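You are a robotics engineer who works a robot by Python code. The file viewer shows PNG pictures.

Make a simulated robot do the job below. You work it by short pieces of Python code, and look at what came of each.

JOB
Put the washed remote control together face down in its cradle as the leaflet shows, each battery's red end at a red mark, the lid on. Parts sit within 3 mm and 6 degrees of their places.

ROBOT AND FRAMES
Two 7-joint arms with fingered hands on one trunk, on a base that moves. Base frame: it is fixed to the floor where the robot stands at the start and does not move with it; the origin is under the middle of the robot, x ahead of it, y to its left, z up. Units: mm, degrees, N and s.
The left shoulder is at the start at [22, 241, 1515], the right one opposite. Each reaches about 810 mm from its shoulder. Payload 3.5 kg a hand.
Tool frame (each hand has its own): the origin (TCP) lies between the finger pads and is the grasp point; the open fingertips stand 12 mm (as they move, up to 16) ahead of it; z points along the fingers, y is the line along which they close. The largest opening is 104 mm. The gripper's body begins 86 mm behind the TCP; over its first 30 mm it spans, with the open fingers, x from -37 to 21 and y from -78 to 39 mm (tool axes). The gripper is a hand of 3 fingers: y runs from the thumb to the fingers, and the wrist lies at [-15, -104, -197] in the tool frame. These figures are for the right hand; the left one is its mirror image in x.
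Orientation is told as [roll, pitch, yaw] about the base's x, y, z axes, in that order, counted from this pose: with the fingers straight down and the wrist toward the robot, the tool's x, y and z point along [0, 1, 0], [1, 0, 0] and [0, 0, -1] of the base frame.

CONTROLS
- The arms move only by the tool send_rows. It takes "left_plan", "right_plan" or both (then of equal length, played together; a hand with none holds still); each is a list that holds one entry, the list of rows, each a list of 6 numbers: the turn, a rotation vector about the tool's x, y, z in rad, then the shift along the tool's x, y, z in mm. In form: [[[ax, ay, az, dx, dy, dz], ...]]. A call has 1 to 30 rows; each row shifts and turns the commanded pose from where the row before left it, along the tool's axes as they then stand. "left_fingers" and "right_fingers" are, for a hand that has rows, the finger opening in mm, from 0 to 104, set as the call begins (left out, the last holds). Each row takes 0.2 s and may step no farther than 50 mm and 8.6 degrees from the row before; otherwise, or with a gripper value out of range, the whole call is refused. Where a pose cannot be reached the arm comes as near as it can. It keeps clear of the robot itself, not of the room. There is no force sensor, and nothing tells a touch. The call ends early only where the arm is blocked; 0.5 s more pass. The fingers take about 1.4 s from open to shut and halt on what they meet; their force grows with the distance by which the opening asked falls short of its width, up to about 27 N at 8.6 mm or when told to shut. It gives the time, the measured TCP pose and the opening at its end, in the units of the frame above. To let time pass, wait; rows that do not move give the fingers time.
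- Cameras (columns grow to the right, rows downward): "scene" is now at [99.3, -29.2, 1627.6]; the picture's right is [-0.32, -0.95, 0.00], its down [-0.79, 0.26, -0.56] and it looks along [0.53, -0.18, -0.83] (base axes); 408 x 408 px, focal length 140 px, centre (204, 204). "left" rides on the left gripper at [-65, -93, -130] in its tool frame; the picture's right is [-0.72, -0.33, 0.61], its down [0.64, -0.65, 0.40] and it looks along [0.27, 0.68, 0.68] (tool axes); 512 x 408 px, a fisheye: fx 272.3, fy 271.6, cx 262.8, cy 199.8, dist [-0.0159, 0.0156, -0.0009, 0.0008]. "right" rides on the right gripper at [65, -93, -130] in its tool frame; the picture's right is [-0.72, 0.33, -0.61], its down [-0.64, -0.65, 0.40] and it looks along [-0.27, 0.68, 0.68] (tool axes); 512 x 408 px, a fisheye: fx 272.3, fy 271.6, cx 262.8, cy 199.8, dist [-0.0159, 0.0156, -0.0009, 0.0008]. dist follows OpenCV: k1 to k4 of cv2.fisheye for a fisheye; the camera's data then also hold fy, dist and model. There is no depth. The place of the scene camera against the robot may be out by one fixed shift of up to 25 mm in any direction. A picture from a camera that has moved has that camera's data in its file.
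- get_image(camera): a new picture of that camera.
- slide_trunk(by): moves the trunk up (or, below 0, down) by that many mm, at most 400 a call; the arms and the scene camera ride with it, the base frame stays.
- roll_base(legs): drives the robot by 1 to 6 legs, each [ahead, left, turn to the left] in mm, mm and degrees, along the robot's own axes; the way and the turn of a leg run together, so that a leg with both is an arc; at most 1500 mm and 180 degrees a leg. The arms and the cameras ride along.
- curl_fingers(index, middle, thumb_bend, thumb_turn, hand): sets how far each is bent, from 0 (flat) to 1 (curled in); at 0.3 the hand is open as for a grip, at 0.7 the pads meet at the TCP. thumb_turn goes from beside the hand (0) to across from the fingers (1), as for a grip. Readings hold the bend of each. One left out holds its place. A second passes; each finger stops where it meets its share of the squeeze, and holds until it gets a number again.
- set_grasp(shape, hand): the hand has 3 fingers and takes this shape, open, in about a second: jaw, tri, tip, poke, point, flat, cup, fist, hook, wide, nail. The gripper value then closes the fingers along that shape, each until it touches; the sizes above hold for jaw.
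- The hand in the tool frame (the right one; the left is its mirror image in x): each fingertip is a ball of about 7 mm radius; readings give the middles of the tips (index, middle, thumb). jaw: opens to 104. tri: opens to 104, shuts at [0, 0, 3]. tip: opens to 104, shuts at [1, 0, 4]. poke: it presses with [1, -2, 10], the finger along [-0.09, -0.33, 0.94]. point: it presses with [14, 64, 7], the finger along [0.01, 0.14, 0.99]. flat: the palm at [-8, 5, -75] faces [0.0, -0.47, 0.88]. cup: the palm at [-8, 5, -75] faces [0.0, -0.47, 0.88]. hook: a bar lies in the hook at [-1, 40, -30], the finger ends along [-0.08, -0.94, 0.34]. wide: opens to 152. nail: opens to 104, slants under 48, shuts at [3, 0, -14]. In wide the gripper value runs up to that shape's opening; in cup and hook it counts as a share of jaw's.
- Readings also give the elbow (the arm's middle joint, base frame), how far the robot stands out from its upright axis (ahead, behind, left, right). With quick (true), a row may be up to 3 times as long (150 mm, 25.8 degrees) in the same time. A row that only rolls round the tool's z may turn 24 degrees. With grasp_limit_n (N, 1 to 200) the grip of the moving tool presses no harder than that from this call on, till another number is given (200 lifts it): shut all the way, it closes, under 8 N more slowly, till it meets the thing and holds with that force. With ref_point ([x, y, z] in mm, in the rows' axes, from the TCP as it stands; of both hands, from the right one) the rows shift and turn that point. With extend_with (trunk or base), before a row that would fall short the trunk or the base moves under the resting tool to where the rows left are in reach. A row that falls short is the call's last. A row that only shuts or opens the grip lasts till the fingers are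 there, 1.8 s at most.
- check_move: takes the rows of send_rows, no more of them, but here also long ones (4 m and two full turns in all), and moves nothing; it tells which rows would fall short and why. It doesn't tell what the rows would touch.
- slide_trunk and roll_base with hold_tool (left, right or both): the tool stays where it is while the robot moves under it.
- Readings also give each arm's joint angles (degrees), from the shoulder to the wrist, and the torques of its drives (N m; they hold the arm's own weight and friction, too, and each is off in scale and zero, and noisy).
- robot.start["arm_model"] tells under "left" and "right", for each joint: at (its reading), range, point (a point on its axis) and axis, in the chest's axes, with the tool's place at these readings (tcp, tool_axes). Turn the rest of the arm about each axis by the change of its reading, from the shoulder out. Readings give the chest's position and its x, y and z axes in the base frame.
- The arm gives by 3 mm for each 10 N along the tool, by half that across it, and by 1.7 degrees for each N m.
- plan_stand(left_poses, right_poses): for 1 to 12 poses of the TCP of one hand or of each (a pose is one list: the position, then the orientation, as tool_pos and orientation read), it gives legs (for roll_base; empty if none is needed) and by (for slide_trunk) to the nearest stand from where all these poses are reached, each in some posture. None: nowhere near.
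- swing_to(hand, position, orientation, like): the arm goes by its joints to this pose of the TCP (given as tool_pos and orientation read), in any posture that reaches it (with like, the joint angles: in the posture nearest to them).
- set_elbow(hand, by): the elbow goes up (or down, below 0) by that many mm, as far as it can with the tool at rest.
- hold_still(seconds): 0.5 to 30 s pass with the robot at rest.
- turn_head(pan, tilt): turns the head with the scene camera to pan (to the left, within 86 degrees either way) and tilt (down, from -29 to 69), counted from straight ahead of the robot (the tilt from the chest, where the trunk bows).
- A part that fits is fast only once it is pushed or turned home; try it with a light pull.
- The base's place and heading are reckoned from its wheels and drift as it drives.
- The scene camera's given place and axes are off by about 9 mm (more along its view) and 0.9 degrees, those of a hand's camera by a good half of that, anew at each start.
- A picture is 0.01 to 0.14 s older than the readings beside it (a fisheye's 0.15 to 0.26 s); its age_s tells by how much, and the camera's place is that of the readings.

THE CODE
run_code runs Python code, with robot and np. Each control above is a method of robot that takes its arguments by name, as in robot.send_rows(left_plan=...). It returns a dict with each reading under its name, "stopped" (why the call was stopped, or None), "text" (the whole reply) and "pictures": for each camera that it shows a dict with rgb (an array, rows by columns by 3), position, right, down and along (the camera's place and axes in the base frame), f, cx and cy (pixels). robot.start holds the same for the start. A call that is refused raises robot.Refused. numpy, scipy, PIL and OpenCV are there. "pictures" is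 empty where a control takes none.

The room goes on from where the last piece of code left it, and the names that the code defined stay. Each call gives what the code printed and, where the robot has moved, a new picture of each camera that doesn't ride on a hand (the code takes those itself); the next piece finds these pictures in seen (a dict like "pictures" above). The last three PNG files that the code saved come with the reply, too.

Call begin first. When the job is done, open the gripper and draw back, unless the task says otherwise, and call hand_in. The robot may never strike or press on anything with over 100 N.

Request:
begin()

```text
The code runs in /workdir/runs/start0.
time: 0.0
left_tool_pos: [282.8, -21.5, 1044.5]
left_orientation: [0.0, 0.1, 0.0]
left_width: 103.6
left_shape: jaw
left_bend: [0.3, 0.3, 0.3, 0.97]
left_fingertips: [[-5.7, 58.1, 2.9], [11.4, 59.4, 4.6], [0.1, -59.2, 2.4]]
left_joint angles: [0.0, 3.1, -58.9, 104.7, -30.0, -82.1, 58.0]
left_joint torques: [3.65, -4.47, 0.27, 4.83, -0.45, 0.35, 0.06]
left_elbow: [37.1, 233.3, 1211.9]
right_tool_pos: [323.8, -382.6, 1064.2]
right_orientation: [0.1, 0.0, 0.1]
right_width: 103.7
right_shape: jaw
right_bend: [0.3, 0.3, 0.3, 0.97]
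right_fingertips: [[6.3, 57.7, 2.7], [-10.9, 58.9, 4.5], [-0.7, -59.4, 2.1]]
right_joint angles: [-26.4, 42.3, 4.7, 115.8, 28.9, -50.2, 18.0]
right_joint torques: [0.96, 6.19, 3.28, 3.44, -0.11, 0.44, 0.21]
right_elbow: [-51.5, -443.9, 1301.4]
trunk travel left (down, up): [-609.0, 145.0]
robot x, y, heading: [0.9, 0.6, 0.1]
stands out: [401.0, 240.0, 307.0, 517.0]
chest position: [2.2, 0.2, 1515.3]
chest axes: [[1.0, 0.0, -0.0047], [0.0, 1.0, 0.0], [0.0047, 0.0, 1.0]]
head pan, tilt: [-18.5, 56.2]
at 0 s; pictures: scene
```

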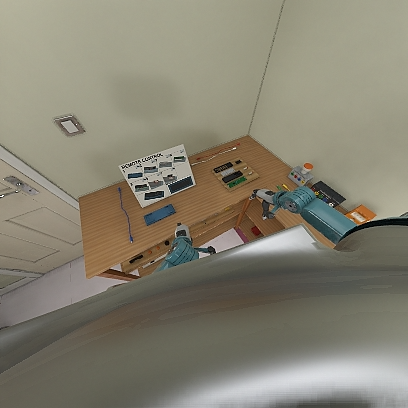

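```python
from PIL import Image
import cv2, json
print(robot.start.keys())
print(robot.start['arm_model'])
def save(im,name,crop=None,s=1):
    a=im['rgb'] if isinstance(im,dict) else im
    I=Image.fromarray(np.asarray(a).astype(np.uint8))
    if crop: I=I.crop(crop)
    if s!=1: I=I.resize((int(I.width*s),int(I.height*s)),Image.BICUBIC)
    I.save(name)
sc=robot.start['pictures']['scene']
print({k:v for k,v in sc.items() if k!='rgb'})
save(sc,'s.png',(70,120,330,290),4)
L=robot.get_image(camera='left');R=robot.get_image(camera='right')
print(L['text'])
print({k:v for k,v in L['pictures']['left'].items() if k!='rgb'})
save(L['pictures']['left'],'l.png',s=2);save(R['pictures']['right'],'r.png',s=2)
```

```text
dict_keys(['stopped', 'text', 'time', 'left_tool_pos', 'left_orientation', 'left_width', 'left_shape', 'left_bend', 'left_fingertips', 'left_joint angles', 'left_joint torques', 'left_elbow', 'right_tool_pos', 'right_orientation', 'right_width', 'right_shape', 'right_bend', 'right_fingertips', 'right_joint angles', 'right_joint torques', 'right_elbow', 'trunk travel left (down, up)', 'robot x, y, heading', 'stands out', 'chest position', 'chest axes', 'head pan, tilt', 'pictures', 'arm_model'])
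{'left': {'at': [0.01, 3.09, -58.85, 104.71, -30.04, -82.14, 58.02], 'range': [[-66.0, 170.0], [-23.0, 147.0], [-147.0, 147.0], [2.0, 144.0], [-164.0, 164.0], [-115.0, 115.0], [-172.0, 172.0]], 'point': [[20.0, 173.5, 0.0], [20.0, 240.5, 0.0], [20.0, 245.4, -90.3], [34.9, 232.2, -302.5], [83.3, 152.6, -311.9], [178.0, -6.4, -272.4], [211.3, -6.5, -316.1]], 'axis': [[0.0, -1.0, 0.0], [1.0, 0.0, 0.0003], [-0.0003, -0.0539, 0.9985], [-0.8558, -0.5165, -0.0281], [-0.5002, 0.8403, -0.209], [-0.675, -0.5296, -0.5136], [-0.6056, 0.0001, 0.7958]], 'slides': [False, False, False, False, False, False, False], 'tcp': [283.4, -21.6, -469.1], 'tool_axes': [[0.0, 1.0, -0.0001], [1.0, 0.0, 0.0048], [0.0048, -0.0001, -1.0]]}, 'right': {'at': [-26.42, 42.32, 4.69, 115.75, 28.85, -50.19, 17.99], 'range': [[-66.0, 170.0], [-23.0, 147.0], [-147.0, 147.0], [2.0, 144.0], [-164.0, 164.0], [-115.0, 115.0], [-172.0, 172.0]], 'point': [[20.0, -173.5, 0.0], [20.0, -240.5, 0.0], [-9.8, -301.4, -59.9], [-52.9, -445.3, -211.0], [36.4, -442.3, -239.1], [219.8, -397.2, -251.8], [253.1, -397.2, -295.6]], 'axis': [[0.0, -1.0, 0.0], [-0.8956, 0.0, 0.4449], [-0.329, -0.6733, -0.6622], [0.2253, -0.7369, 0.6374], [0.9689, 0.2381, -0.0672], [0.2466, -0.9507, 0.1878], [0.6056, -0.0001, -0.7958]], 'slides': [False, False, False, False, False, False, False], 'tcp': [325.2, -382.2, -448.6], 'tool_axes': [[-0.0009, 1.0, -0.0008], [1.0, 0.0009, 0.0047], [0.0047, -0.0008, -1.0]]}}
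{'position': array([  99.3,  -29.2, 1627.6]), 'right': array([-0.3176, -0.9482,  0.    ]), 'down': array([-0.7882,  0.264 , -0.5559]), 'along': array([ 0.5271, -0.1766, -0.8313]), 'f': 139.9, 'cx': 204.0, 'cy': 204.0, 'age_s': 0.102}
taken
{'position': array([ 190.3,  -87.3, 1173.5]), 'right': array([-0.3271, -0.7186, -0.6137]), 'down': array([-0.6523,  0.6416, -0.4035]), 'along': array([ 0.6837,  0.2684, -0.6786]), 'f': 272.3, 'cx': 262.8, 'cy': 199.8, 'fy': 271.6, 'dist': array([-0.0159,  0.0156, -0.0009,  0.0008]), 'model': 'fisheye', 'age_s': 0.219}
at 0 s; pictures: s.png, l.png, r.png
```

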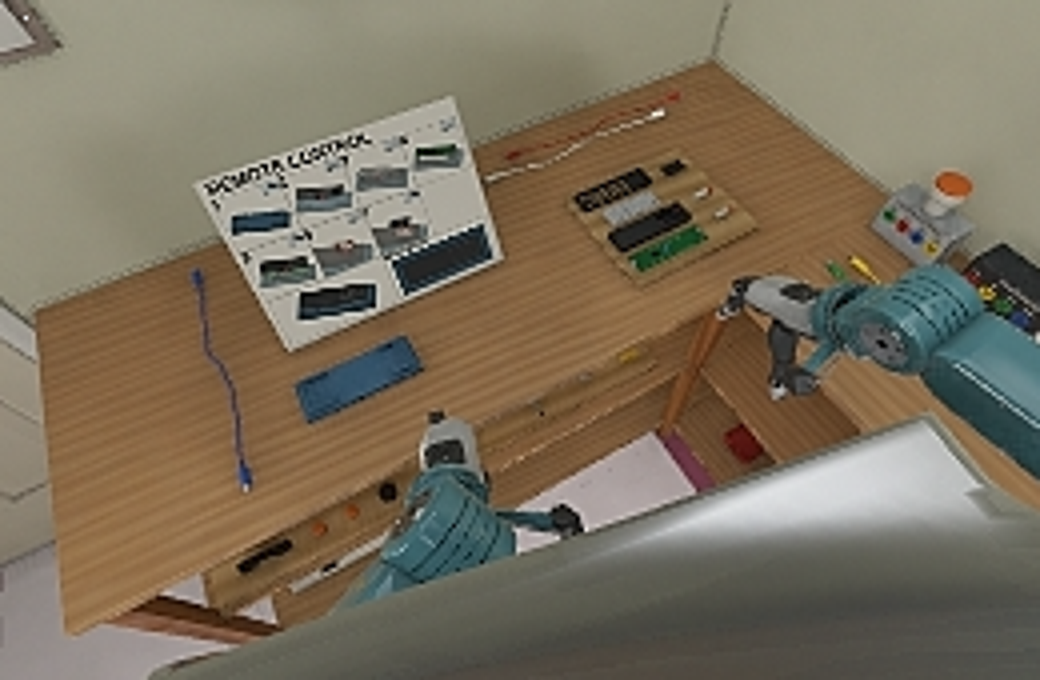

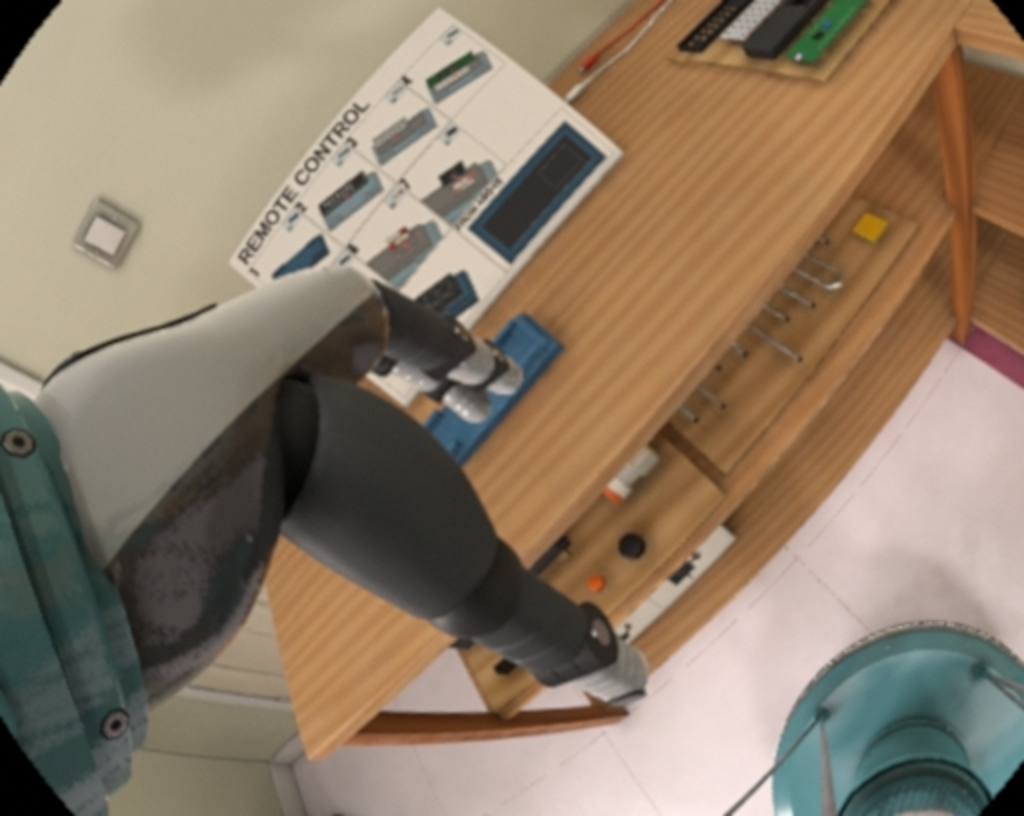

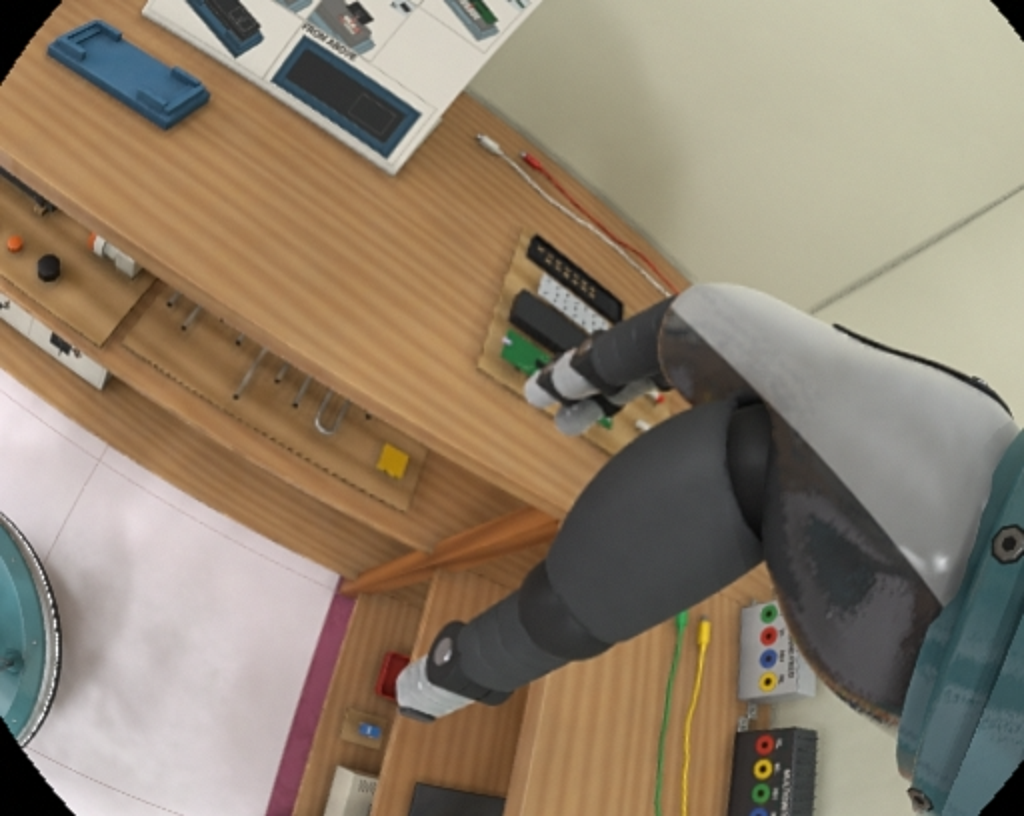

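```python
from scipy.spatial.transform import Rotation as Rot
def camR(c): return np.array([c['right'],c['down'],c['along']]).T.astype(float)
def ray(c,u,v):
    if c.get('model')=='fisheye':
        K=np.array([[c['f'],0,c['cx']],[0,c['fy'],c['cy']],[0,0,1.]])
        x=(u-c['cx'])/c['f'];y=(v-c['cy'])/c['fy'];td=np.hypot(x,y);t=td;k=c['dist']
        for i in range(10): t=td/(1+k[0]*t**2+k[1]*t**4+k[2]*t**6+k[3]*t**8)
        d=np.array([x/td*np.sin(t),y/td*np.sin(t),np.cos(t)]) if td>1e-9 else np.array([0,0,1.])
    else:
        d=np.array([(u-c['cx'])/c['f'],(v-c['cy'])/c['f'],1.]);d/=np.linalg.norm(d)
    return camR(c)@d
def proj(c,P):
    P=np.asarray(P,float);q=(P-np.asarray(c['position']))@camR(c)
    if c.get('model')=='fisheye':
        r=np.hypot(q[...,0],q[...,1])+1e-12;t=np.arctan2(r,q[...,2]);k=c['dist']
        td=t*(1+k[0]*t**2+k[1]*t**4+k[2]*t**6+k[3]*t**8)
        return np.stack([c['cx']+c['f']*td*q[...,0]/r,c['cy']+c['fy']*td*q[...,1]/r],-1)
    return np.stack([c['cx']+c['f']*q[...,0]/q[...,2],c['cy']+c['f']*q[...,1]/q[...,2]],-1)
def onz(c,u,v,z):
    d=ray(c,u,v);p=np.asarray(c['position'],float);return p+d*(z-p[2])/d[2]
def tri(obs):
    A=np.zeros((3,3));b=np.zeros(3)
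    for c,u,v in obs:
        d=ray(c,u,v);M=np.eye(3)-np.outer(d,d);A+=M;b+=M@np.asarray(c['position'],float)
    P=np.linalg.solve(A,b)
    return P,[np.round(proj(c,P)-[u,v],1) for c,u,v in obs]
def ortho(c,x0,x1,y0,y1,z,s=3,grid=None):
    # picture: up=+x, left=+y
    xs=x1-(np.arange(int((x1-x0)*s))+.5)/s; ys=y1-(np.arange(int((y1-y0)*s))+.5)/s
    X,Y=np.meshgrid(xs,ys,indexing='ij');uv=proj(c,np.stack([X,Y,np.full_like(X,z)],-1)).astype(np.float32)
    im=cv2.remap(np.asarray(c['rgb']).astype(np.uint8),uv[...,0],uv[...,1],cv2.INTER_CUBIC)
    if grid:
        im=im.copy()
        for x in np.arange(np.ceil(x0/grid)*grid,x1,grid):
            r=int((x1-x)*s);cv2.line(im,(0,r),(12,r),(255,255,0),1);cv2.putText(im,str(int(x)),(14,r+4),0,.4,(255,255,0),1)
            for y in np.arange(np.ceil(y0/grid)*grid,y1,grid): cv2.drawMarker(im,(int((y1-y)*s),r),(0,255,255),0,5,1)
        for y in np.arange(np.ceil(y0/grid)*grid,y1,grid):
            q=int((y1-y)*s);cv2.line(im,(q,0),(q,12),(255,255,0),1);cv2.putText(im,str(int(y)),(q-14,24),0,.4,(255,255,0),1)
    return im
l0=L['pictures']['left'];r0=R['pictures']['right']
# leaflet's lower right corner; cradle corner; tray corner
print(tri([(l0,622/2,154/2),(r0,395/2,172/2),(sc,70+503/4,120+259/4)]))
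print(tri([(l0,564/2,348/2),(r0,167/2,127/2),(sc,70+425/4,120+371/4)]))
print(tri([(l0,826/2,80/2),(r0,477/2,367/2),(sc,70+637/4,120+286/4)]))
print(tri([(l0,672/2,58/2),(r0,525/2,234/2),(sc,70+566/4,120+197/4)]))
```

```text
(array([ 799.16147226, -197.52506406,  793.89258204]), [array([-4.3,  0.8]), array([ 6.5, -0. ]), array([0.2, 2.3])])
(array([589.26245761,   1.18177065, 806.37430864]), [array([-3.7, -1.6]), array([ 6.7, -1.7]), array([0.2, 3. ])])
(array([ 649.68936837, -424.66152576,  789.66923717]), [array([-6.4,  1.7]), array([ 8.1, -2.5]), array([1.3, 2.9])])
(array([ 940.93387467, -384.1351248 ,  774.05952179]), [array([-4. ,  2.5]), array([ 7.3, -0.7]), array([0.5, 2.2])])
at 0 s; pictures: none, as the robot has not moved
```

```python
print(tri([(l0,622/2,154/2),(r0,395/2,172/2)]))
print(tri([(l0,564/2,348/2),(r0,167/2,127/2)]))
print(tri([(l0,826/2,80/2),(r0,477/2,367/2)]))
print(tri([(l0,672/2,58/2),(r0,525/2,234/2)]))
print(tri([(l0,869/2,227/2),(r0,393/2,461/2)]))
print(tri([(l0,631/2,545/2),(r0,49/2,267/2)]))
print(tri([(l0,586/2,66/2),(r0,525/2,157/2)]))
print({k:v for k,v in r0.items() if k!='rgb'})
save(ortho(sc,300,1100,-800,500,800,1,100),'s.png')
save(ortho(l0,300,1100,-800,500,800,1,100),'l.png')
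save(ortho(r0,300,1100,-800,500,800,1,100),'r.png')
```

```text
(array([ 742.28044912, -196.77192167,  822.48698592]), [array([0.2, 0.1]), array([ 0.1, -0.2])])
(array([561.55836683,  -6.89576247, 821.25791225]), [array([0.3, 0.3]), array([ 0.3, -0.3])])
(array([ 594.80765329, -403.80859829,  825.62325437]), [array([0.7, 0.5]), array([ 0.4, -0.8])])
(array([ 843.58735197, -361.97613016,  819.59279304]), [array([1.3, 0.9]), array([ 0.8, -1.3])])
(array([ 651.05768008, -446.52506651,  499.9026767 ]), [array([0.9, 0.6]), array([ 0.4, -1. ])])
(array([502.35588601, 131.24786091, 508.57283195]), [array([1.2, 1.2]), array([ 0.9, -1.4])])
(array([ 973.25533494, -287.24416452,  837.36175347]), [array([0.9, 0.6]), array([ 0.5, -0.9])])
{'position': array([ 230.6, -317.4, 1195.4]), 'right': array([ 0.326 , -0.7192,  0.6137]), 'down': array([-0.653 , -0.6407, -0.4039]), 'along': array([ 0.6836, -0.269 , -0.6785]), 'f': 272.3, 'cx': 262.8, 'cy': 199.8, 'fy': 271.6, 'dist': array([-0.0159,  0.0156, -0.0009,  0.0008]), 'model': 'fisheye', 'age_s': 0.205}
at 0 s; pictures: s.png, l.png, r.png
```

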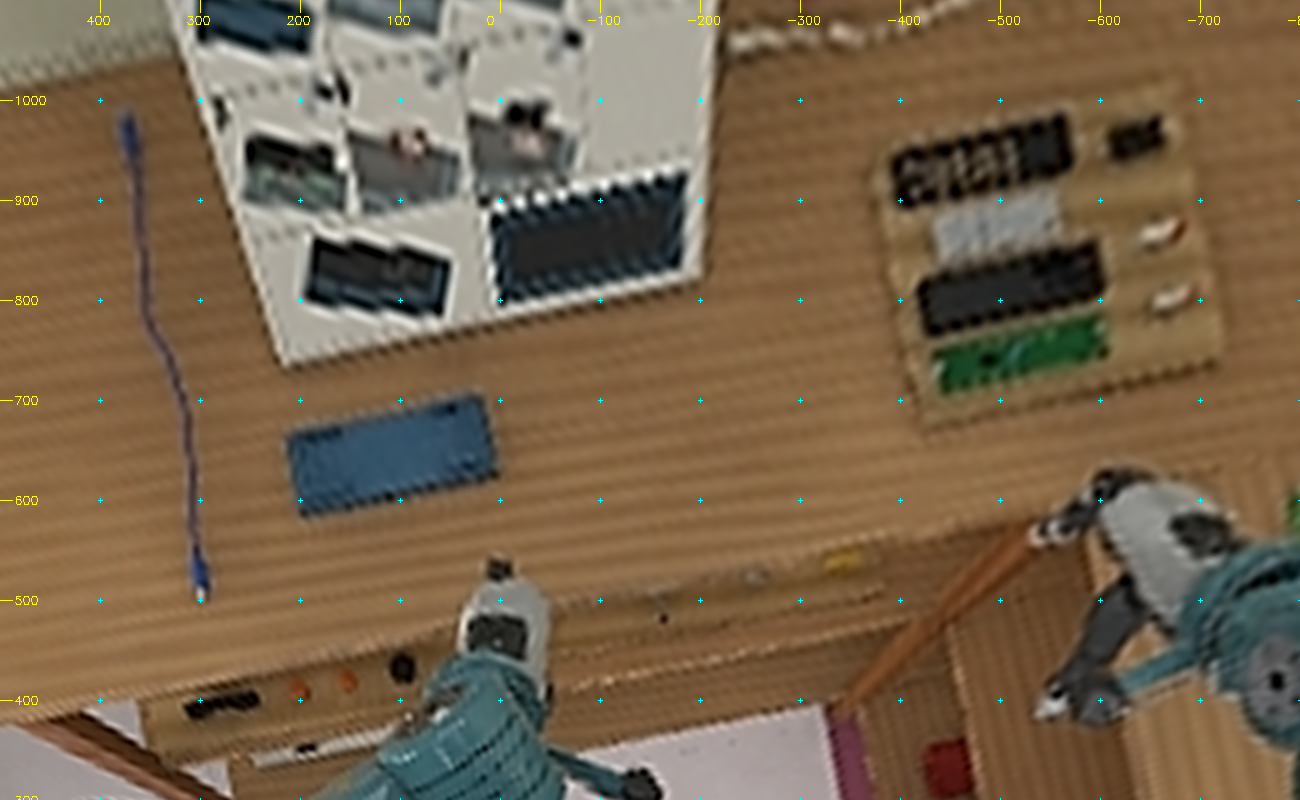

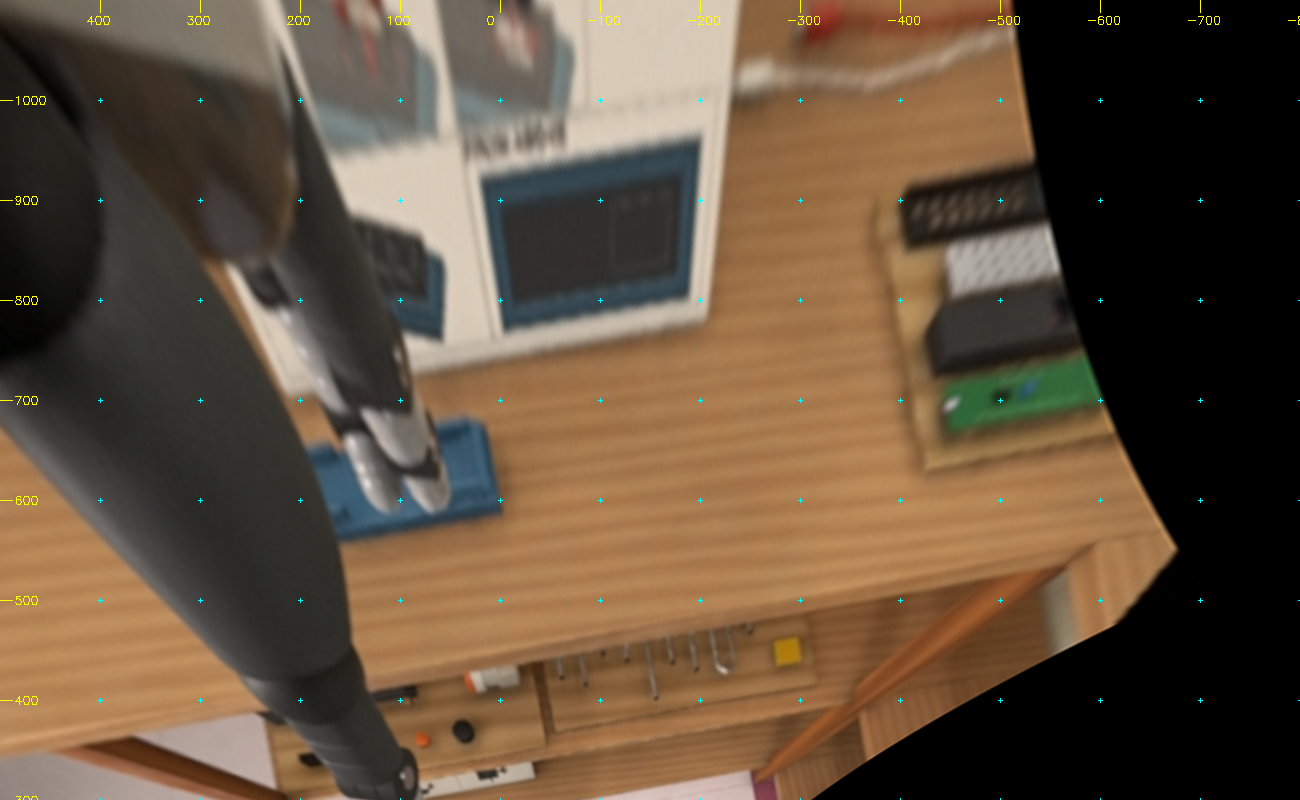

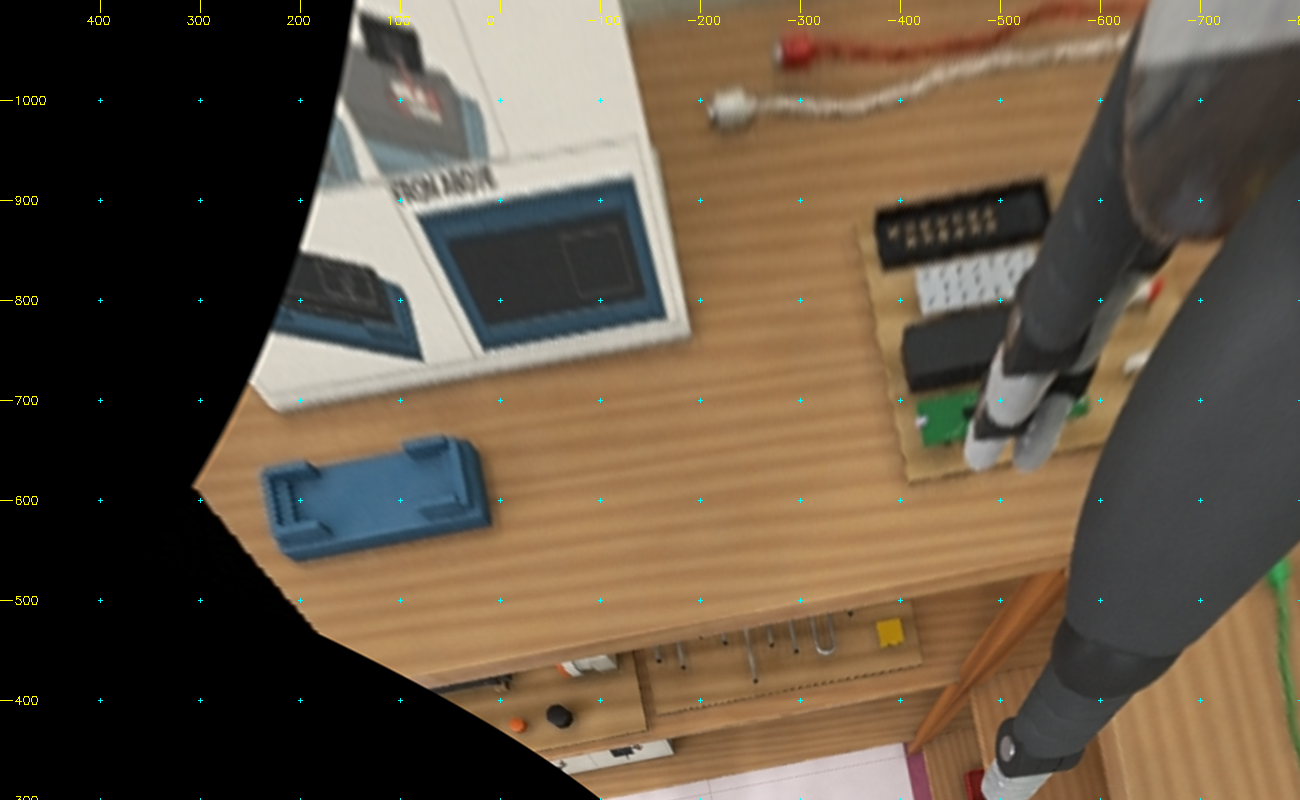

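```python
R0=np.array([[0,1,0],[1,0,0],[0,0,-1.]]).T
def o2R(o): return Rot.from_euler('xyz',o,degrees=True).as_matrix()@R0
def R2o(R): return Rot.from_matrix(R@R0.T).as_euler('xyz',degrees=True)
ST={'r':robot.start}
def upd(r):
    if 'right_tool_pos' in r: ST['r']=r
    return r
def pose(h): r=ST['r']; return np.array(r[h+'_tool_pos'],float),o2R(r[h+'_orientation'])
def mkrows(p0,Ra,p1,Rb,step=40,ang=7.5,n=None):
    rv=Rot.from_matrix(Ra.T@Rb).as_rotvec()
    if n is None: n=int(max(1,np.ceil(np.linalg.norm(p1-p0)/step),np.ceil(np.degrees(np.linalg.norm(rv))/ang)))
    rows=[];Rc=Ra.copy();dR=Rot.from_rotvec(rv/n).as_matrix()
    for i in range(n):
        d=Rc.T@((p1-p0)/n);rows.append([float(v) for v in list(rv/n)+list(d)]);Rc=Rc@dR
    return rows
for poses in ([[590,100,830,0,0,11]],[[740,-500,830,0,0,11]],[[590,100,830,0,0,11],[840,-450,830,0,0,11],[660,-480,830,0,0,11],[840,-620,830,0,0,11],[590,100,950,0,0,11]]):
    print(robot.plan_stand(right_poses=poses)['text'])
p,Rr=pose('right')
print(robot.check_move(right_plan=[mkrows(p,Rr,np.array([590,100,830.]),o2R([0,0,11]),n=1)])['text'])
print(robot.check_move(right_plan=[mkrows(p,Rr,np.array([840,-500,830.]),o2R([0,0,11]),n=1)])['text'])
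```

```text
legs: [[75.0, 75.0, 0.0]]
by: -300.0
legs: [[150.0, -75.0, 0.0]]
by: -400.0
legs: [[225.0, -150.0, 0.0], [0.0, 0.0, 15.0]]
by: -400.0
right hand would fall short: row 1 (row 1: the arm is stretched; short by 195.0 mm and 4.0 degrees; the last pose is in reach with the trunk moved by -350.0 mm; with extend_with the robot looks for a place from which the rows are in reach)
right fingertips at the last pose, as now bent (base frame): [[647.0, 116.0, 826.0], [651.0, 100.0, 826.0], [533.0, 88.0, 828.0]]
right hand would fall short: row 1 (row 1: the arm is stretched; short by 342.0 mm and 6.0 degrees; no clear posture reaches the last pose from here; it does with the base 300.0 mm ahead and 0.0 to the left and the trunk moved by -300.0; with extend_with the robot looks for a place from which the rows are in reach)
right fingertips at the last pose, as now bent (base frame): [[897.0, -484.0, 828.0], [901.0, -500.0, 827.0], [783.0, -512.0, 829.0]]
at 0 s; pictures: scene
```

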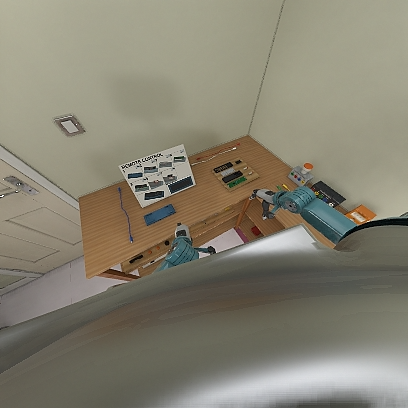

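```python
ims=[]
for pan,tilt in [(-70,60),(0,69),(60,60)]:
    r=upd(robot.turn_head(pan=pan,tilt=tilt));ims.append(r['pictures']['scene'])
save(np.hstack([i['rgb'] for i in ims]),'s.png',s=1.4)
save(ortho(ims[0],-500,900,-1000,400,815,.7,100),'l.png')
r=upd(robot.turn_head(pan=-15,tilt=45))
```

```text
Traceback (most recent call last):
  File "code5", line 4, in <module>
    r=upd(robot.turn_head(pan=pan,tilt=tilt));ims.append(r['pictures']['scene'])
                                                         ~~~~~~~~~~~~~^^^^^^^^^
KeyError: 'scene'
at 2 s; pictures: scene
```

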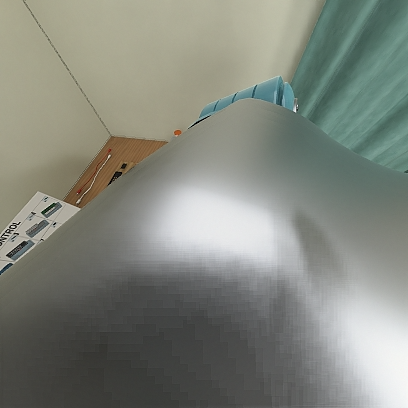

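```python
r=upd(robot.turn_head(pan=-10,tilt=45))
save(np.vstack([ortho(r0,-300,800,-1000,500,0,.6,100),ortho(l0,-300,800,-1000,500,0,.6,100)]),'l.png')
save(ortho(r0,-300,800,-1000,500,815,.7,100),'r.png')
```

```text
at 3 s; pictures: scene, l.png, r.png
```

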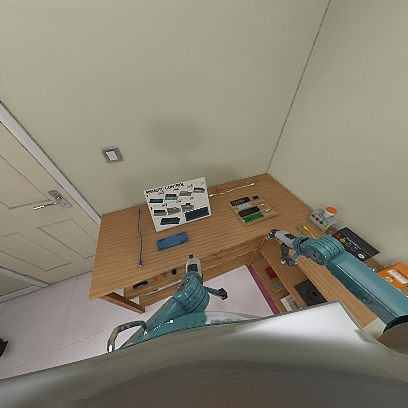

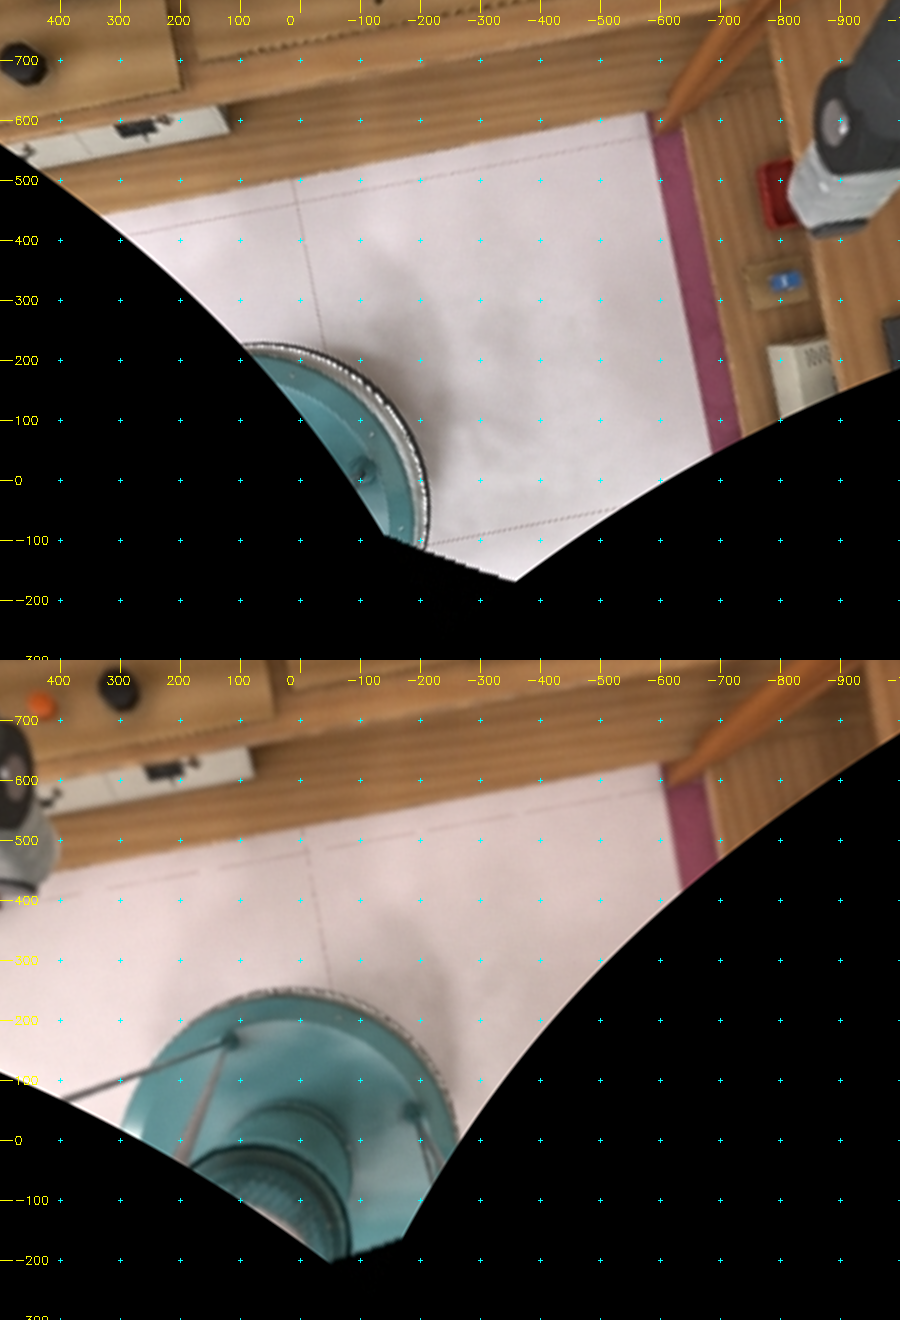

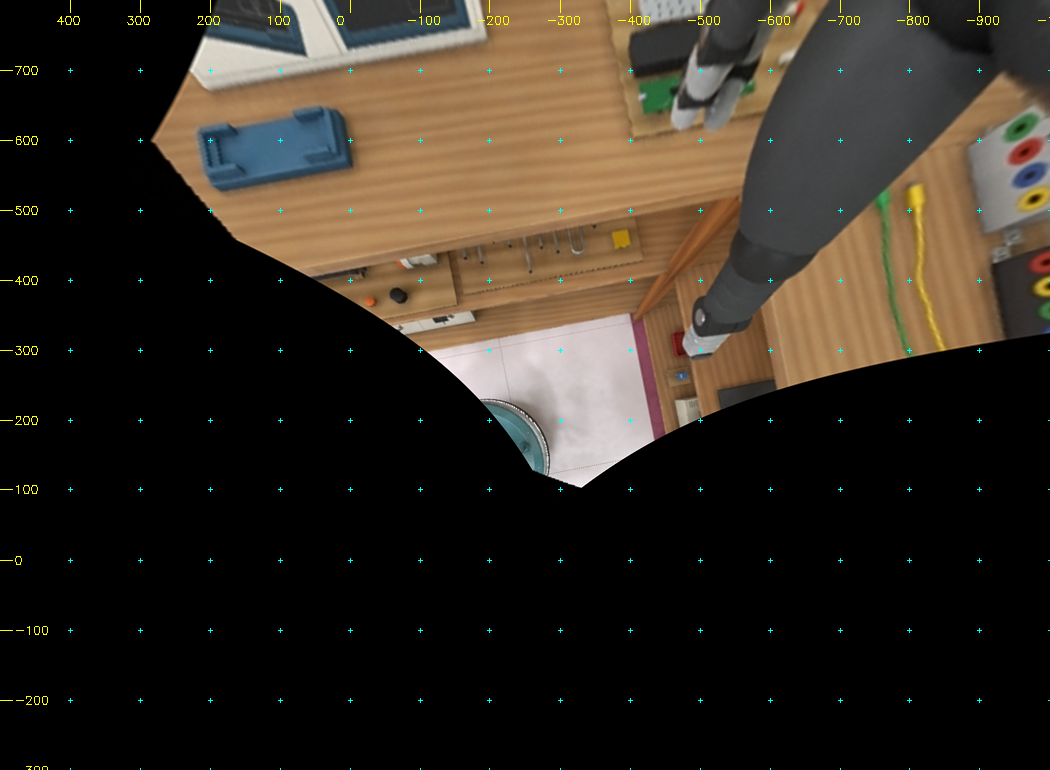

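```python
r=upd(robot.roll_base(legs=[[0,0,11],[130,-170,0]]));print(r['text'])
r=upd(robot.slide_trunk(by=-250,hold_tool='both'));print(r['text'])
```

```text
time: 6.3
left_tool_pos: [442.0, -108.9, 1044.4]
left_orientation: [0.1, 0.1, 11.0]
left_width: 103.6
left_shape: jaw
left_bend: [0.3, 0.3, 0.3, 0.97]
left_fingertips: [[-5.7, 58.1, 2.9], [11.4, 59.4, 4.6], [0.1, -59.2, 2.4]]
left_joint angles: [0.0, 3.1, -58.9, 104.7, -30.0, -82.1, 58.0]
left_joint torques: [3.67, -4.5, 0.25, 4.78, -0.46, 0.38, 0.07]
left_elbow: [151.8, 91.7, 1210.7]
right_tool_pos: [551.2, -454.9, 1065.2]
right_orientation: [0.0, 0.0, 11.1]
right_width: 103.7
right_shape: jaw
right_bend: [0.3, 0.3, 0.3, 0.97]
right_fingertips: [[6.3, 57.7, 2.7], [-10.9, 58.9, 4.5], [-0.7, -59.4, 2.1]]
right_joint angles: [-26.4, 42.3, 4.7, 115.8, 28.9, -50.2, 18.0]
right_joint torques: [0.94, 6.09, 3.34, 3.46, -0.17, 0.43, 0.21]
right_elbow: [191.3, -586.9, 1302.9]
trunk travel left (down, up): [-609.0, 145.0]
robot x, y, heading: [159.5, -143.2, 11.0]
stands out: [400.0, 240.0, 308.0, 517.0]
chest position: [162.0, -140.9, 1515.1]
chest axes: [[0.9817, 0.1903, -0.0044], [-0.1903, 0.9817, -0.0004], [0.0042, 0.0013, 1.0]]
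head pan, tilt: [-10.0, 45.0]
time: 6.8
left_tool_pos: [442.4, -109.3, 1044.3]
left_orientation: [0.1, 0.1, 11.0]
left_width: 103.6
left_shape: jaw
left_bend: [0.3, 0.3, 0.3, 0.97]
left_fingertips: [[-5.7, 58.1, 2.9], [11.4, 59.4, 4.6], [0.1, -59.2, 2.4]]
left_joint angles: [0.0, 3.1, -58.9, 104.7, -30.0, -82.1, 58.0]
left_joint torques: [3.67, -4.62, 0.28, 4.75, -0.46, 0.36, 0.06]
left_elbow: [151.8, 91.7, 1210.7]
left hand out of reach, approached as far as the arm can: row 1
right_tool_pos: [551.6, -455.2, 1065.0]
right_orientation: [0.0, 0.0, 11.1]
right_width: 103.7
right_shape: jaw
right_bend: [0.3, 0.3, 0.3, 0.97]
right_fingertips: [[6.3, 57.7, 2.7], [-10.9, 58.9, 4.5], [-0.7, -59.4, 2.1]]
right_joint angles: [-26.4, 42.3, 4.7, 115.8, 28.9, -50.2, 18.0]
right_joint torques: [1.08, 6.21, 3.33, 3.49, -0.12, 0.44, 0.21]
right_elbow: [196.0, -589.2, 1305.6]
trunk travel left (down, up): [-608.0, 146.0]
robot x, y, heading: [159.6, -143.4, 11.0]
stands out: [401.0, 240.0, 307.0, 517.0]
chest position: [163.0, -141.4, 1514.9]
chest axes: [[0.9817, 0.1903, -0.0046], [-0.1903, 0.9817, -0.0002], [0.0045, 0.001, 1.0]]
head pan, tilt: [-10.0, 45.0]
at 7 s; pictures: scene
```

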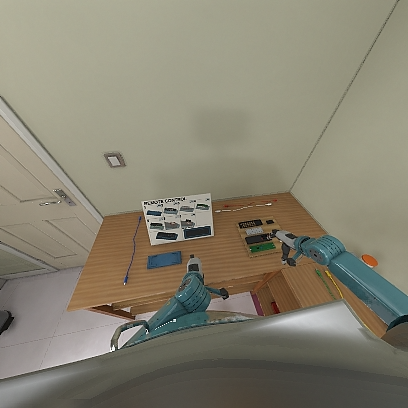

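```python
TH=11.0
RT=Rot.from_euler('z',TH,degrees=True).as_matrix()   # T -> base
def pose(h):
    r=ST['r']; return RT.T@np.array(r[h+'_tool_pos'],float),RT.T@o2R(r[h+'_orientation'])
def toT(c):
    c=dict(c)
    for k in ('position','right','down','along'): c[k]=RT.T@np.array(c[k],float)
    return c
def show(h):
    p,Rr=pose(h);r=ST['r']
    print(h,'p',p.round(1),'o',R2o(Rr).round(1),'w',r[h+'_width'],'q',r[h+'_joint angles'],'elb',(RT.T@np.array(r[h+'_elbow'])).round(0),'t',r['time'],'stopped',r['stopped'])
    for ln in r['text'].split('\n'):
        if 'reach' in ln or 'block' in ln or 'short' in ln: print('  !!',ln)
def go(h,p1,o=None,step=40,ang=7.5,fingers=None,quiet=False,n=None,**kw):
    p,Rr=pose(h)
    Rb=Rr if o is None else (o if np.ndim(o)==2 else o2R(o))
    rows=mkrows(p,Rr,np.array(p1,float),Rb,step,ang,n)
    for i in range(0,len(rows),30):
        a={h+'_plan':[rows[i:i+30]]}
        if fingers is not None: a[h+'_fingers']=fingers
        r=upd(robot.send_rows(**a,**kw))
        if r['stopped'] or 'out of reach' in r['text']: break
    if not quiet or r['stopped'] or 'out of reach' in r['text']: show(h)
    return r
def chk(h,p1,o,n=None):
    p,Rr=pose(h);Rb=o if np.ndim(o)==2 else o2R(o)
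    print(robot.check_move(**{h+'_plan':[mkrows(p,Rr,np.array(p1,float),Rb,n=n)]})['text'].split('\n')[0])
PICS=[]
def pic(h):
    r=robot.get_image(camera=h);c=toT(r['pictures'][h])
    if h!='scene': c['tool']=pose(h)
    c['cam']=h;c['id']=len(PICS);PICS.append(c);return c
show('left');show('right')
chk('left',[470,180,1120],[0,0,0])
go('left',[470,180,1120],[0,0,0])
```

```text
left p [ 413.4 -191.7 1044.3] o [0.1 0.1 0. ] w 103.6 q [0.0, 3.1, -58.9, 104.7, -30.0, -82.1, 58.0] elb [ 167.   61. 1211.] t 6.8 stopped None
  !! left hand out of reach, approached as far as the arm can: row 1
right p [ 454.6 -552.1 1065. ] o [0.  0.  0.1] w 103.7 q [-26.4, 42.3, 4.7, 115.8, 28.9, -50.2, 18.0] elb [  80. -616. 1306.] t 6.8 stopped None
  !! left hand out of reach, approached as far as the arm can: row 1
every row is in reach
left p [ 468.4  181.6 1120.1] o [0.  0.1 0. ] w 103.6 q [-17.7, 69.3, -15.1, 125.9, 23.2, -50.5, 53.8] elb [ 148.  352. 1398.] t 9.3 stopped None
at 9 s; pictures: scene
```

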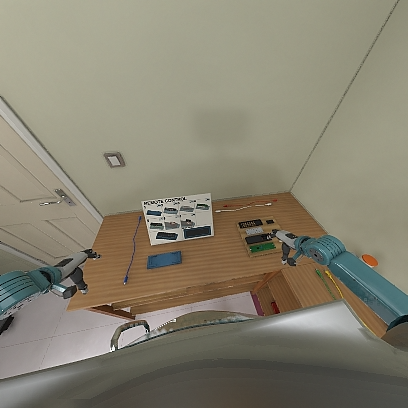

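```python
go('right',[520,-520,1150],[0,0,0])
r=upd(robot.slide_trunk(by=-100));show('left');show('right')
r=upd(robot.slide_trunk(by=-150,hold_tool='both'));show('left');show('right')
print(r['text'])
```

```text
right p [ 516.6 -518.2 1148.1] o [-0.   0.1  0.1] w 103.7 q [-7.7, 44.4, -0.9, 121.8, 31.0, -70.2, 23.6] elb [ 151. -622. 1296.] t 10.2 stopped None
left p [ 470.3  181.1 1021. ] o [0.1 0.1 0. ] w 103.6 q [-21.9, 61.2, -5.6, 126.9, 25.5, -54.5, 43.7] elb [ 127.  331. 1266.] t 12.0 stopped None
right p [ 520.5 -519.4 1050.3] o [0.1 0.  0.1] w 103.7 q [-7.4, 45.8, -0.6, 122.5, 31.7, -69.8, 24.6] elb [ 158. -627. 1201.] t 12.0 stopped None
left p [ 469.4  181.  1019.9] o [ 0.1  0.1 -0.1] w 103.6 q [-33.5, 69.0, 25.4, 142.7, 44.0, -67.4, 44.7] elb [ 137.  355. 1202.] t 14.5 stopped None
  !! left hand out of reach, approached as far as the arm can: row 1
right p [ 520.7 -519.5 1050.2] o [0.  0.  0.1] w 103.7 q [2.0, 54.9, 9.2, 135.2, 46.9, -87.4, 31.0] elb [ 198. -659. 1124.] t 14.5 stopped None
  !! left hand out of reach, approached as far as the arm can: row 1
time: 14.5
left_tool_pos: [426.2, 267.2, 1019.9]
left_orientation: [0.1, 0.1, 10.9]
left_width: 103.6
left_shape: jaw
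left_bend: [0.3, 0.3, 0.3, 0.97]
left_fingertips: [[-5.7, 58.1, 2.9], [11.4, 59.4, 4.6], [0.1, -59.2, 2.4]]
left_joint angles: [-33.5, 69.0, 25.4, 142.7, 44.0, -67.4, 44.7]
left_joint torques: [3.34, 7.28, 4.27, 1.54, -0.41, 0.53, 0.1]
left_elbow: [66.3, 374.5, 1202.4]
left hand out of reach, approached as far as the arm can: row 1
right_tool_pos: [610.3, -410.6, 1050.2]
right_orientation: [0.0, 0.0, 11.1]
right_width: 103.7
right_shape: jaw
right_bend: [0.3, 0.3, 0.3, 0.97]
right_fingertips: [[6.3, 57.7, 2.7], [-10.9, 58.9, 4.5], [-0.7, -59.4, 2.1]]
right_joint angles: [2.0, 54.9, 9.2, 135.2, 46.9, -87.4, 31.0]
right_joint torques: [3.67, 7.21, 3.49, 1.35, -0.38, 0.48, 0.16]
right_elbow: [319.7, -609.6, 1123.5]
trunk travel left (down, up): [-391.0, 363.0]
robot x, y, heading: [159.6, -143.4, 11.0]
stands out: [465.0, 240.0, 602.0, 568.0]
chest position: [184.7, -136.6, 1296.5]
chest axes: [[0.9795, 0.1899, -0.0666], [-0.1903, 0.9817, 0.0], [0.0654, 0.0127, 0.9978]]
head pan, tilt: [-10.0, 45.0]
at 14 s; pictures: scene
```

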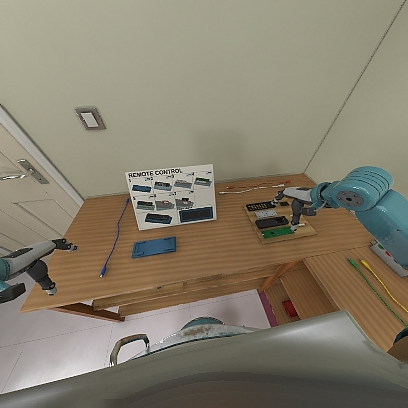

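```python
go('right',[600,-300,1050],[0,0,0])
c1=pic('right');save(c1,'r.png',s=2)
c2=pic('left');save(c2,'l.png',s=2)
```

```text
right p [ 599.8 -298.5 1048.6] o [-0.1  0.1  0.1] w 103.7 q [42.7, 21.8, -39.4, 120.2, 18.7, -106.7, 46.4] elb [ 372. -506. 1086.] t 16.1 stopped None
at 16 s; pictures: scene, r.png, l.png
```

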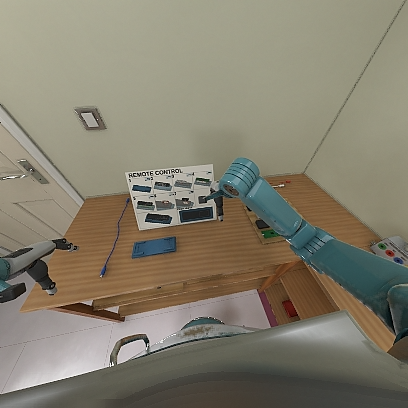

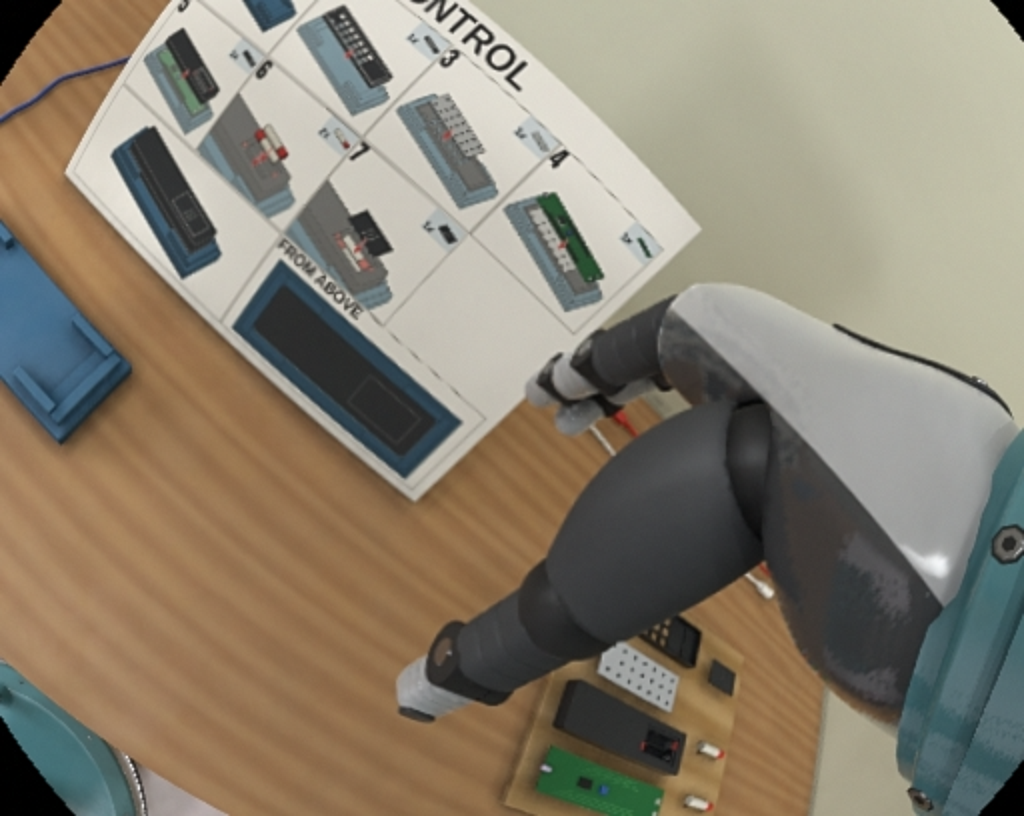

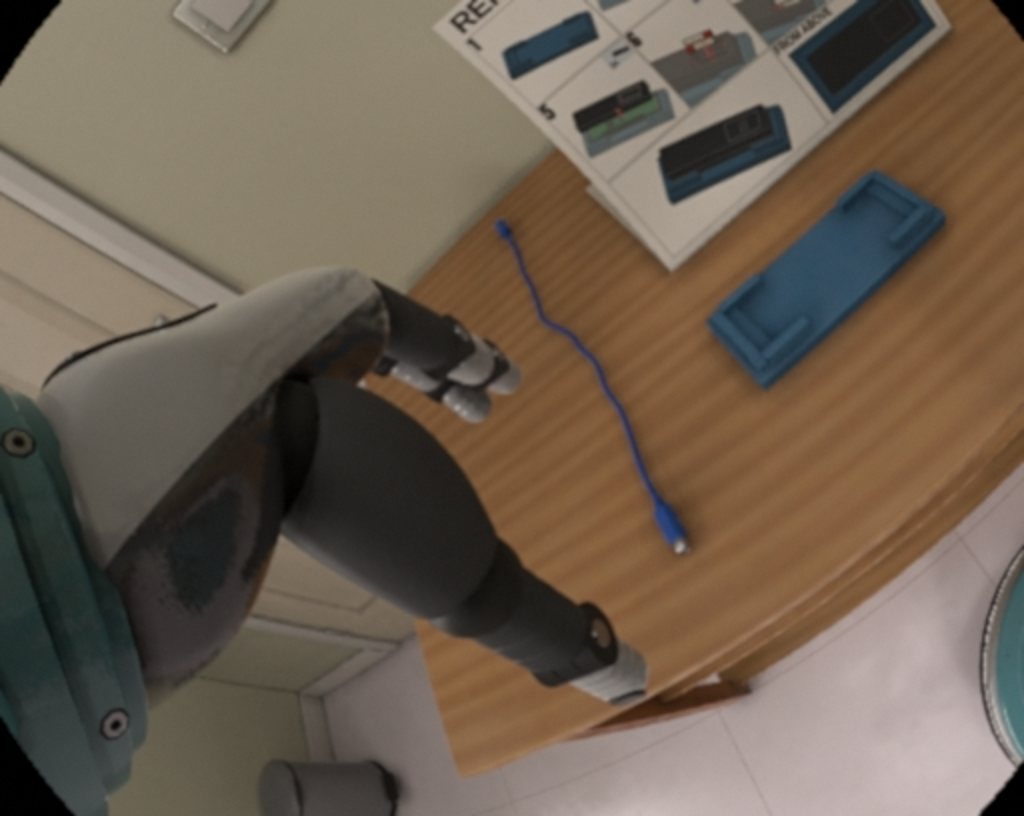

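```python
l0T=toT(l0);r0T=toT(r0)
BR=tri([(c1,415/2,500/2),(c2,951/2,28/2),(l0T,622/2,154/2),(r0T,395/2,172/2)]);print(BR)
BL=tri([(c1,66/2,174/2),(c2,671/2,269/2)]);print(BL)
TR=tri([(c1,701/2,229/2),(l0T,440/2,8/2)]);print(TR)
TL=tri([(c2,433/2,27/2),(l0T,229/2,262/2)]);print(TL)
print(tri([(c1,61/2,442/2),(c2,945/2,220/2),(l0T,564/2,348/2),(r0T,167/2,127/2)]))
def plane(c,O,ex,ey,w,h,s):
    X,Y=np.meshgrid((np.arange(int(w*s))+.5)/s,(np.arange(int(h*s))+.5)/s)
    P=O+X[...,None]*ex+Y[...,None]*ey;uv=proj(c,P).astype(np.float32)
    return cv2.remap(np.asarray(c['rgb']).astype(np.uint8),uv[...,0],uv[...,1],cv2.INTER_CUBIC)
ex=BR[0]-BL[0];W=np.linalg.norm(ex);ex/=W;ey=BR[0]-TR[0];H=np.linalg.norm(ey);ey-=ex*(ey@ex);ey/=np.linalg.norm(ey)
LO=BL[0]-ey*H;print(W,H,ex,ey)
save(plane(c1,LO,ex,ey,W,H,3),'r.png')
```

```text
(array([ 705.53464322, -335.93898364,  813.36738327]), [array([0.6, 1.6]), array([0.3, 0.1]), array([-1.2,  1.3]), array([ 0.9, -0.1])])
(array([712.16316556,  73.42095451, 814.69828014]), [array([ 0.4, -0.9]), array([0.8, 0.6])])
(array([ 827.9699521 , -333.28392551, 1071.89026484]), [array([1. , 2.3]), array([-1.2,  0.7])])
(array([ 874.7402922 ,   69.84175251, 1065.37396101]), [array([0.1, 0.1]), array([-0.1, -0. ])])
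(array([ 564.38638192, -109.04576307,  809.71271077]), [array([0.2, 1.3]), array([1.3, 1. ]), array([-1.8,  1.7]), array([ 1.9, -0.3])])
409.41576368611874 286.0621164880367 [-0.0161902  -0.99986365 -0.00325072] [-0.42777095  0.00986515 -0.90383333]
at 16 s; pictures: r.png
```

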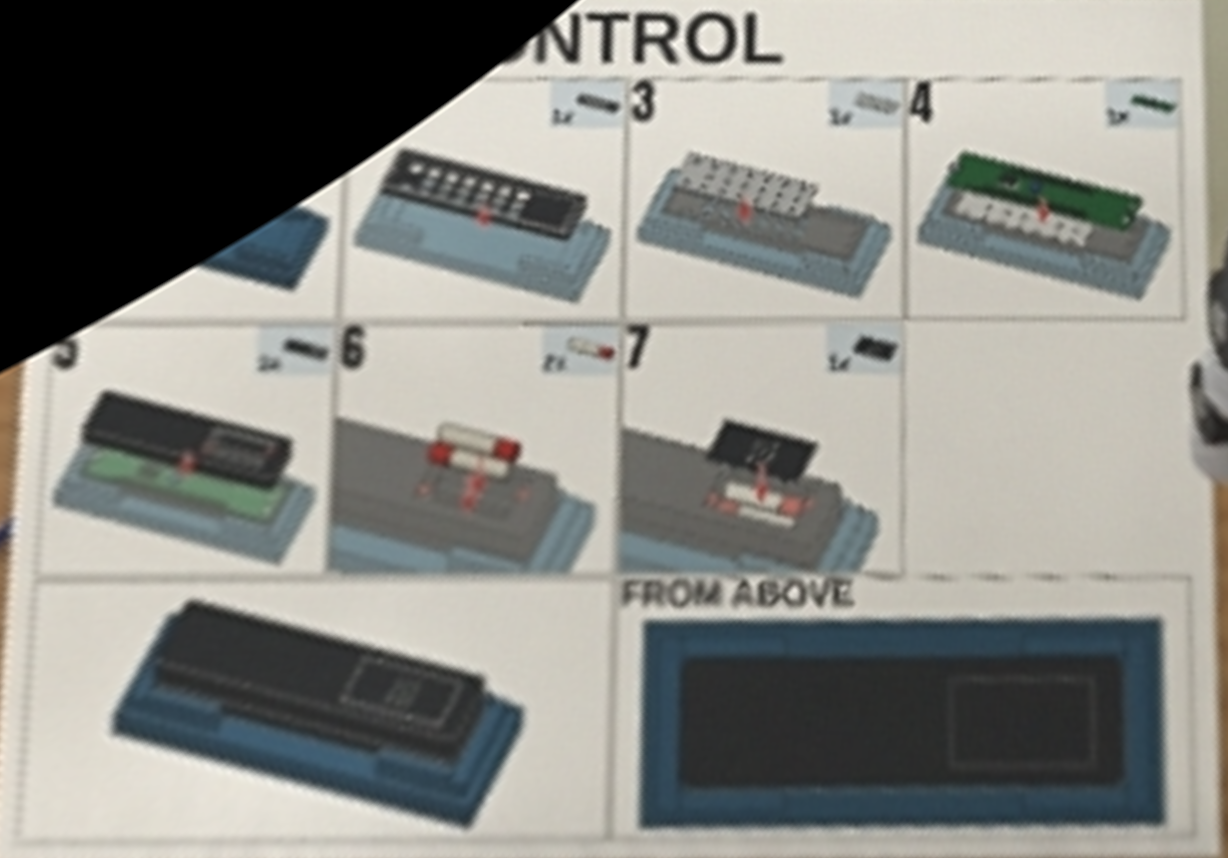

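```python
go('right',[680,-300,1000],[0,0,0],fingers=0)
c3=pic('right');save(c3,'r.png',s=2)
save(plane(c3,LO+ex*105+ey*20,ex,ey,300,180,4.5),'l.png')
chk('right',[680,-150,1000],[0,0,20])
```

```text
right p [ 678.5 -301.1  997.8] o [0.1 0.1 0.2] w 73.1 q [45.0, 18.9, -40.2, 98.5, 17.2, -89.4, 40.5] elb [ 384. -492. 1092.] t 17.2 stopped None
every row is in reach
at 20 s; pictures: scene, r.png, l.png
```

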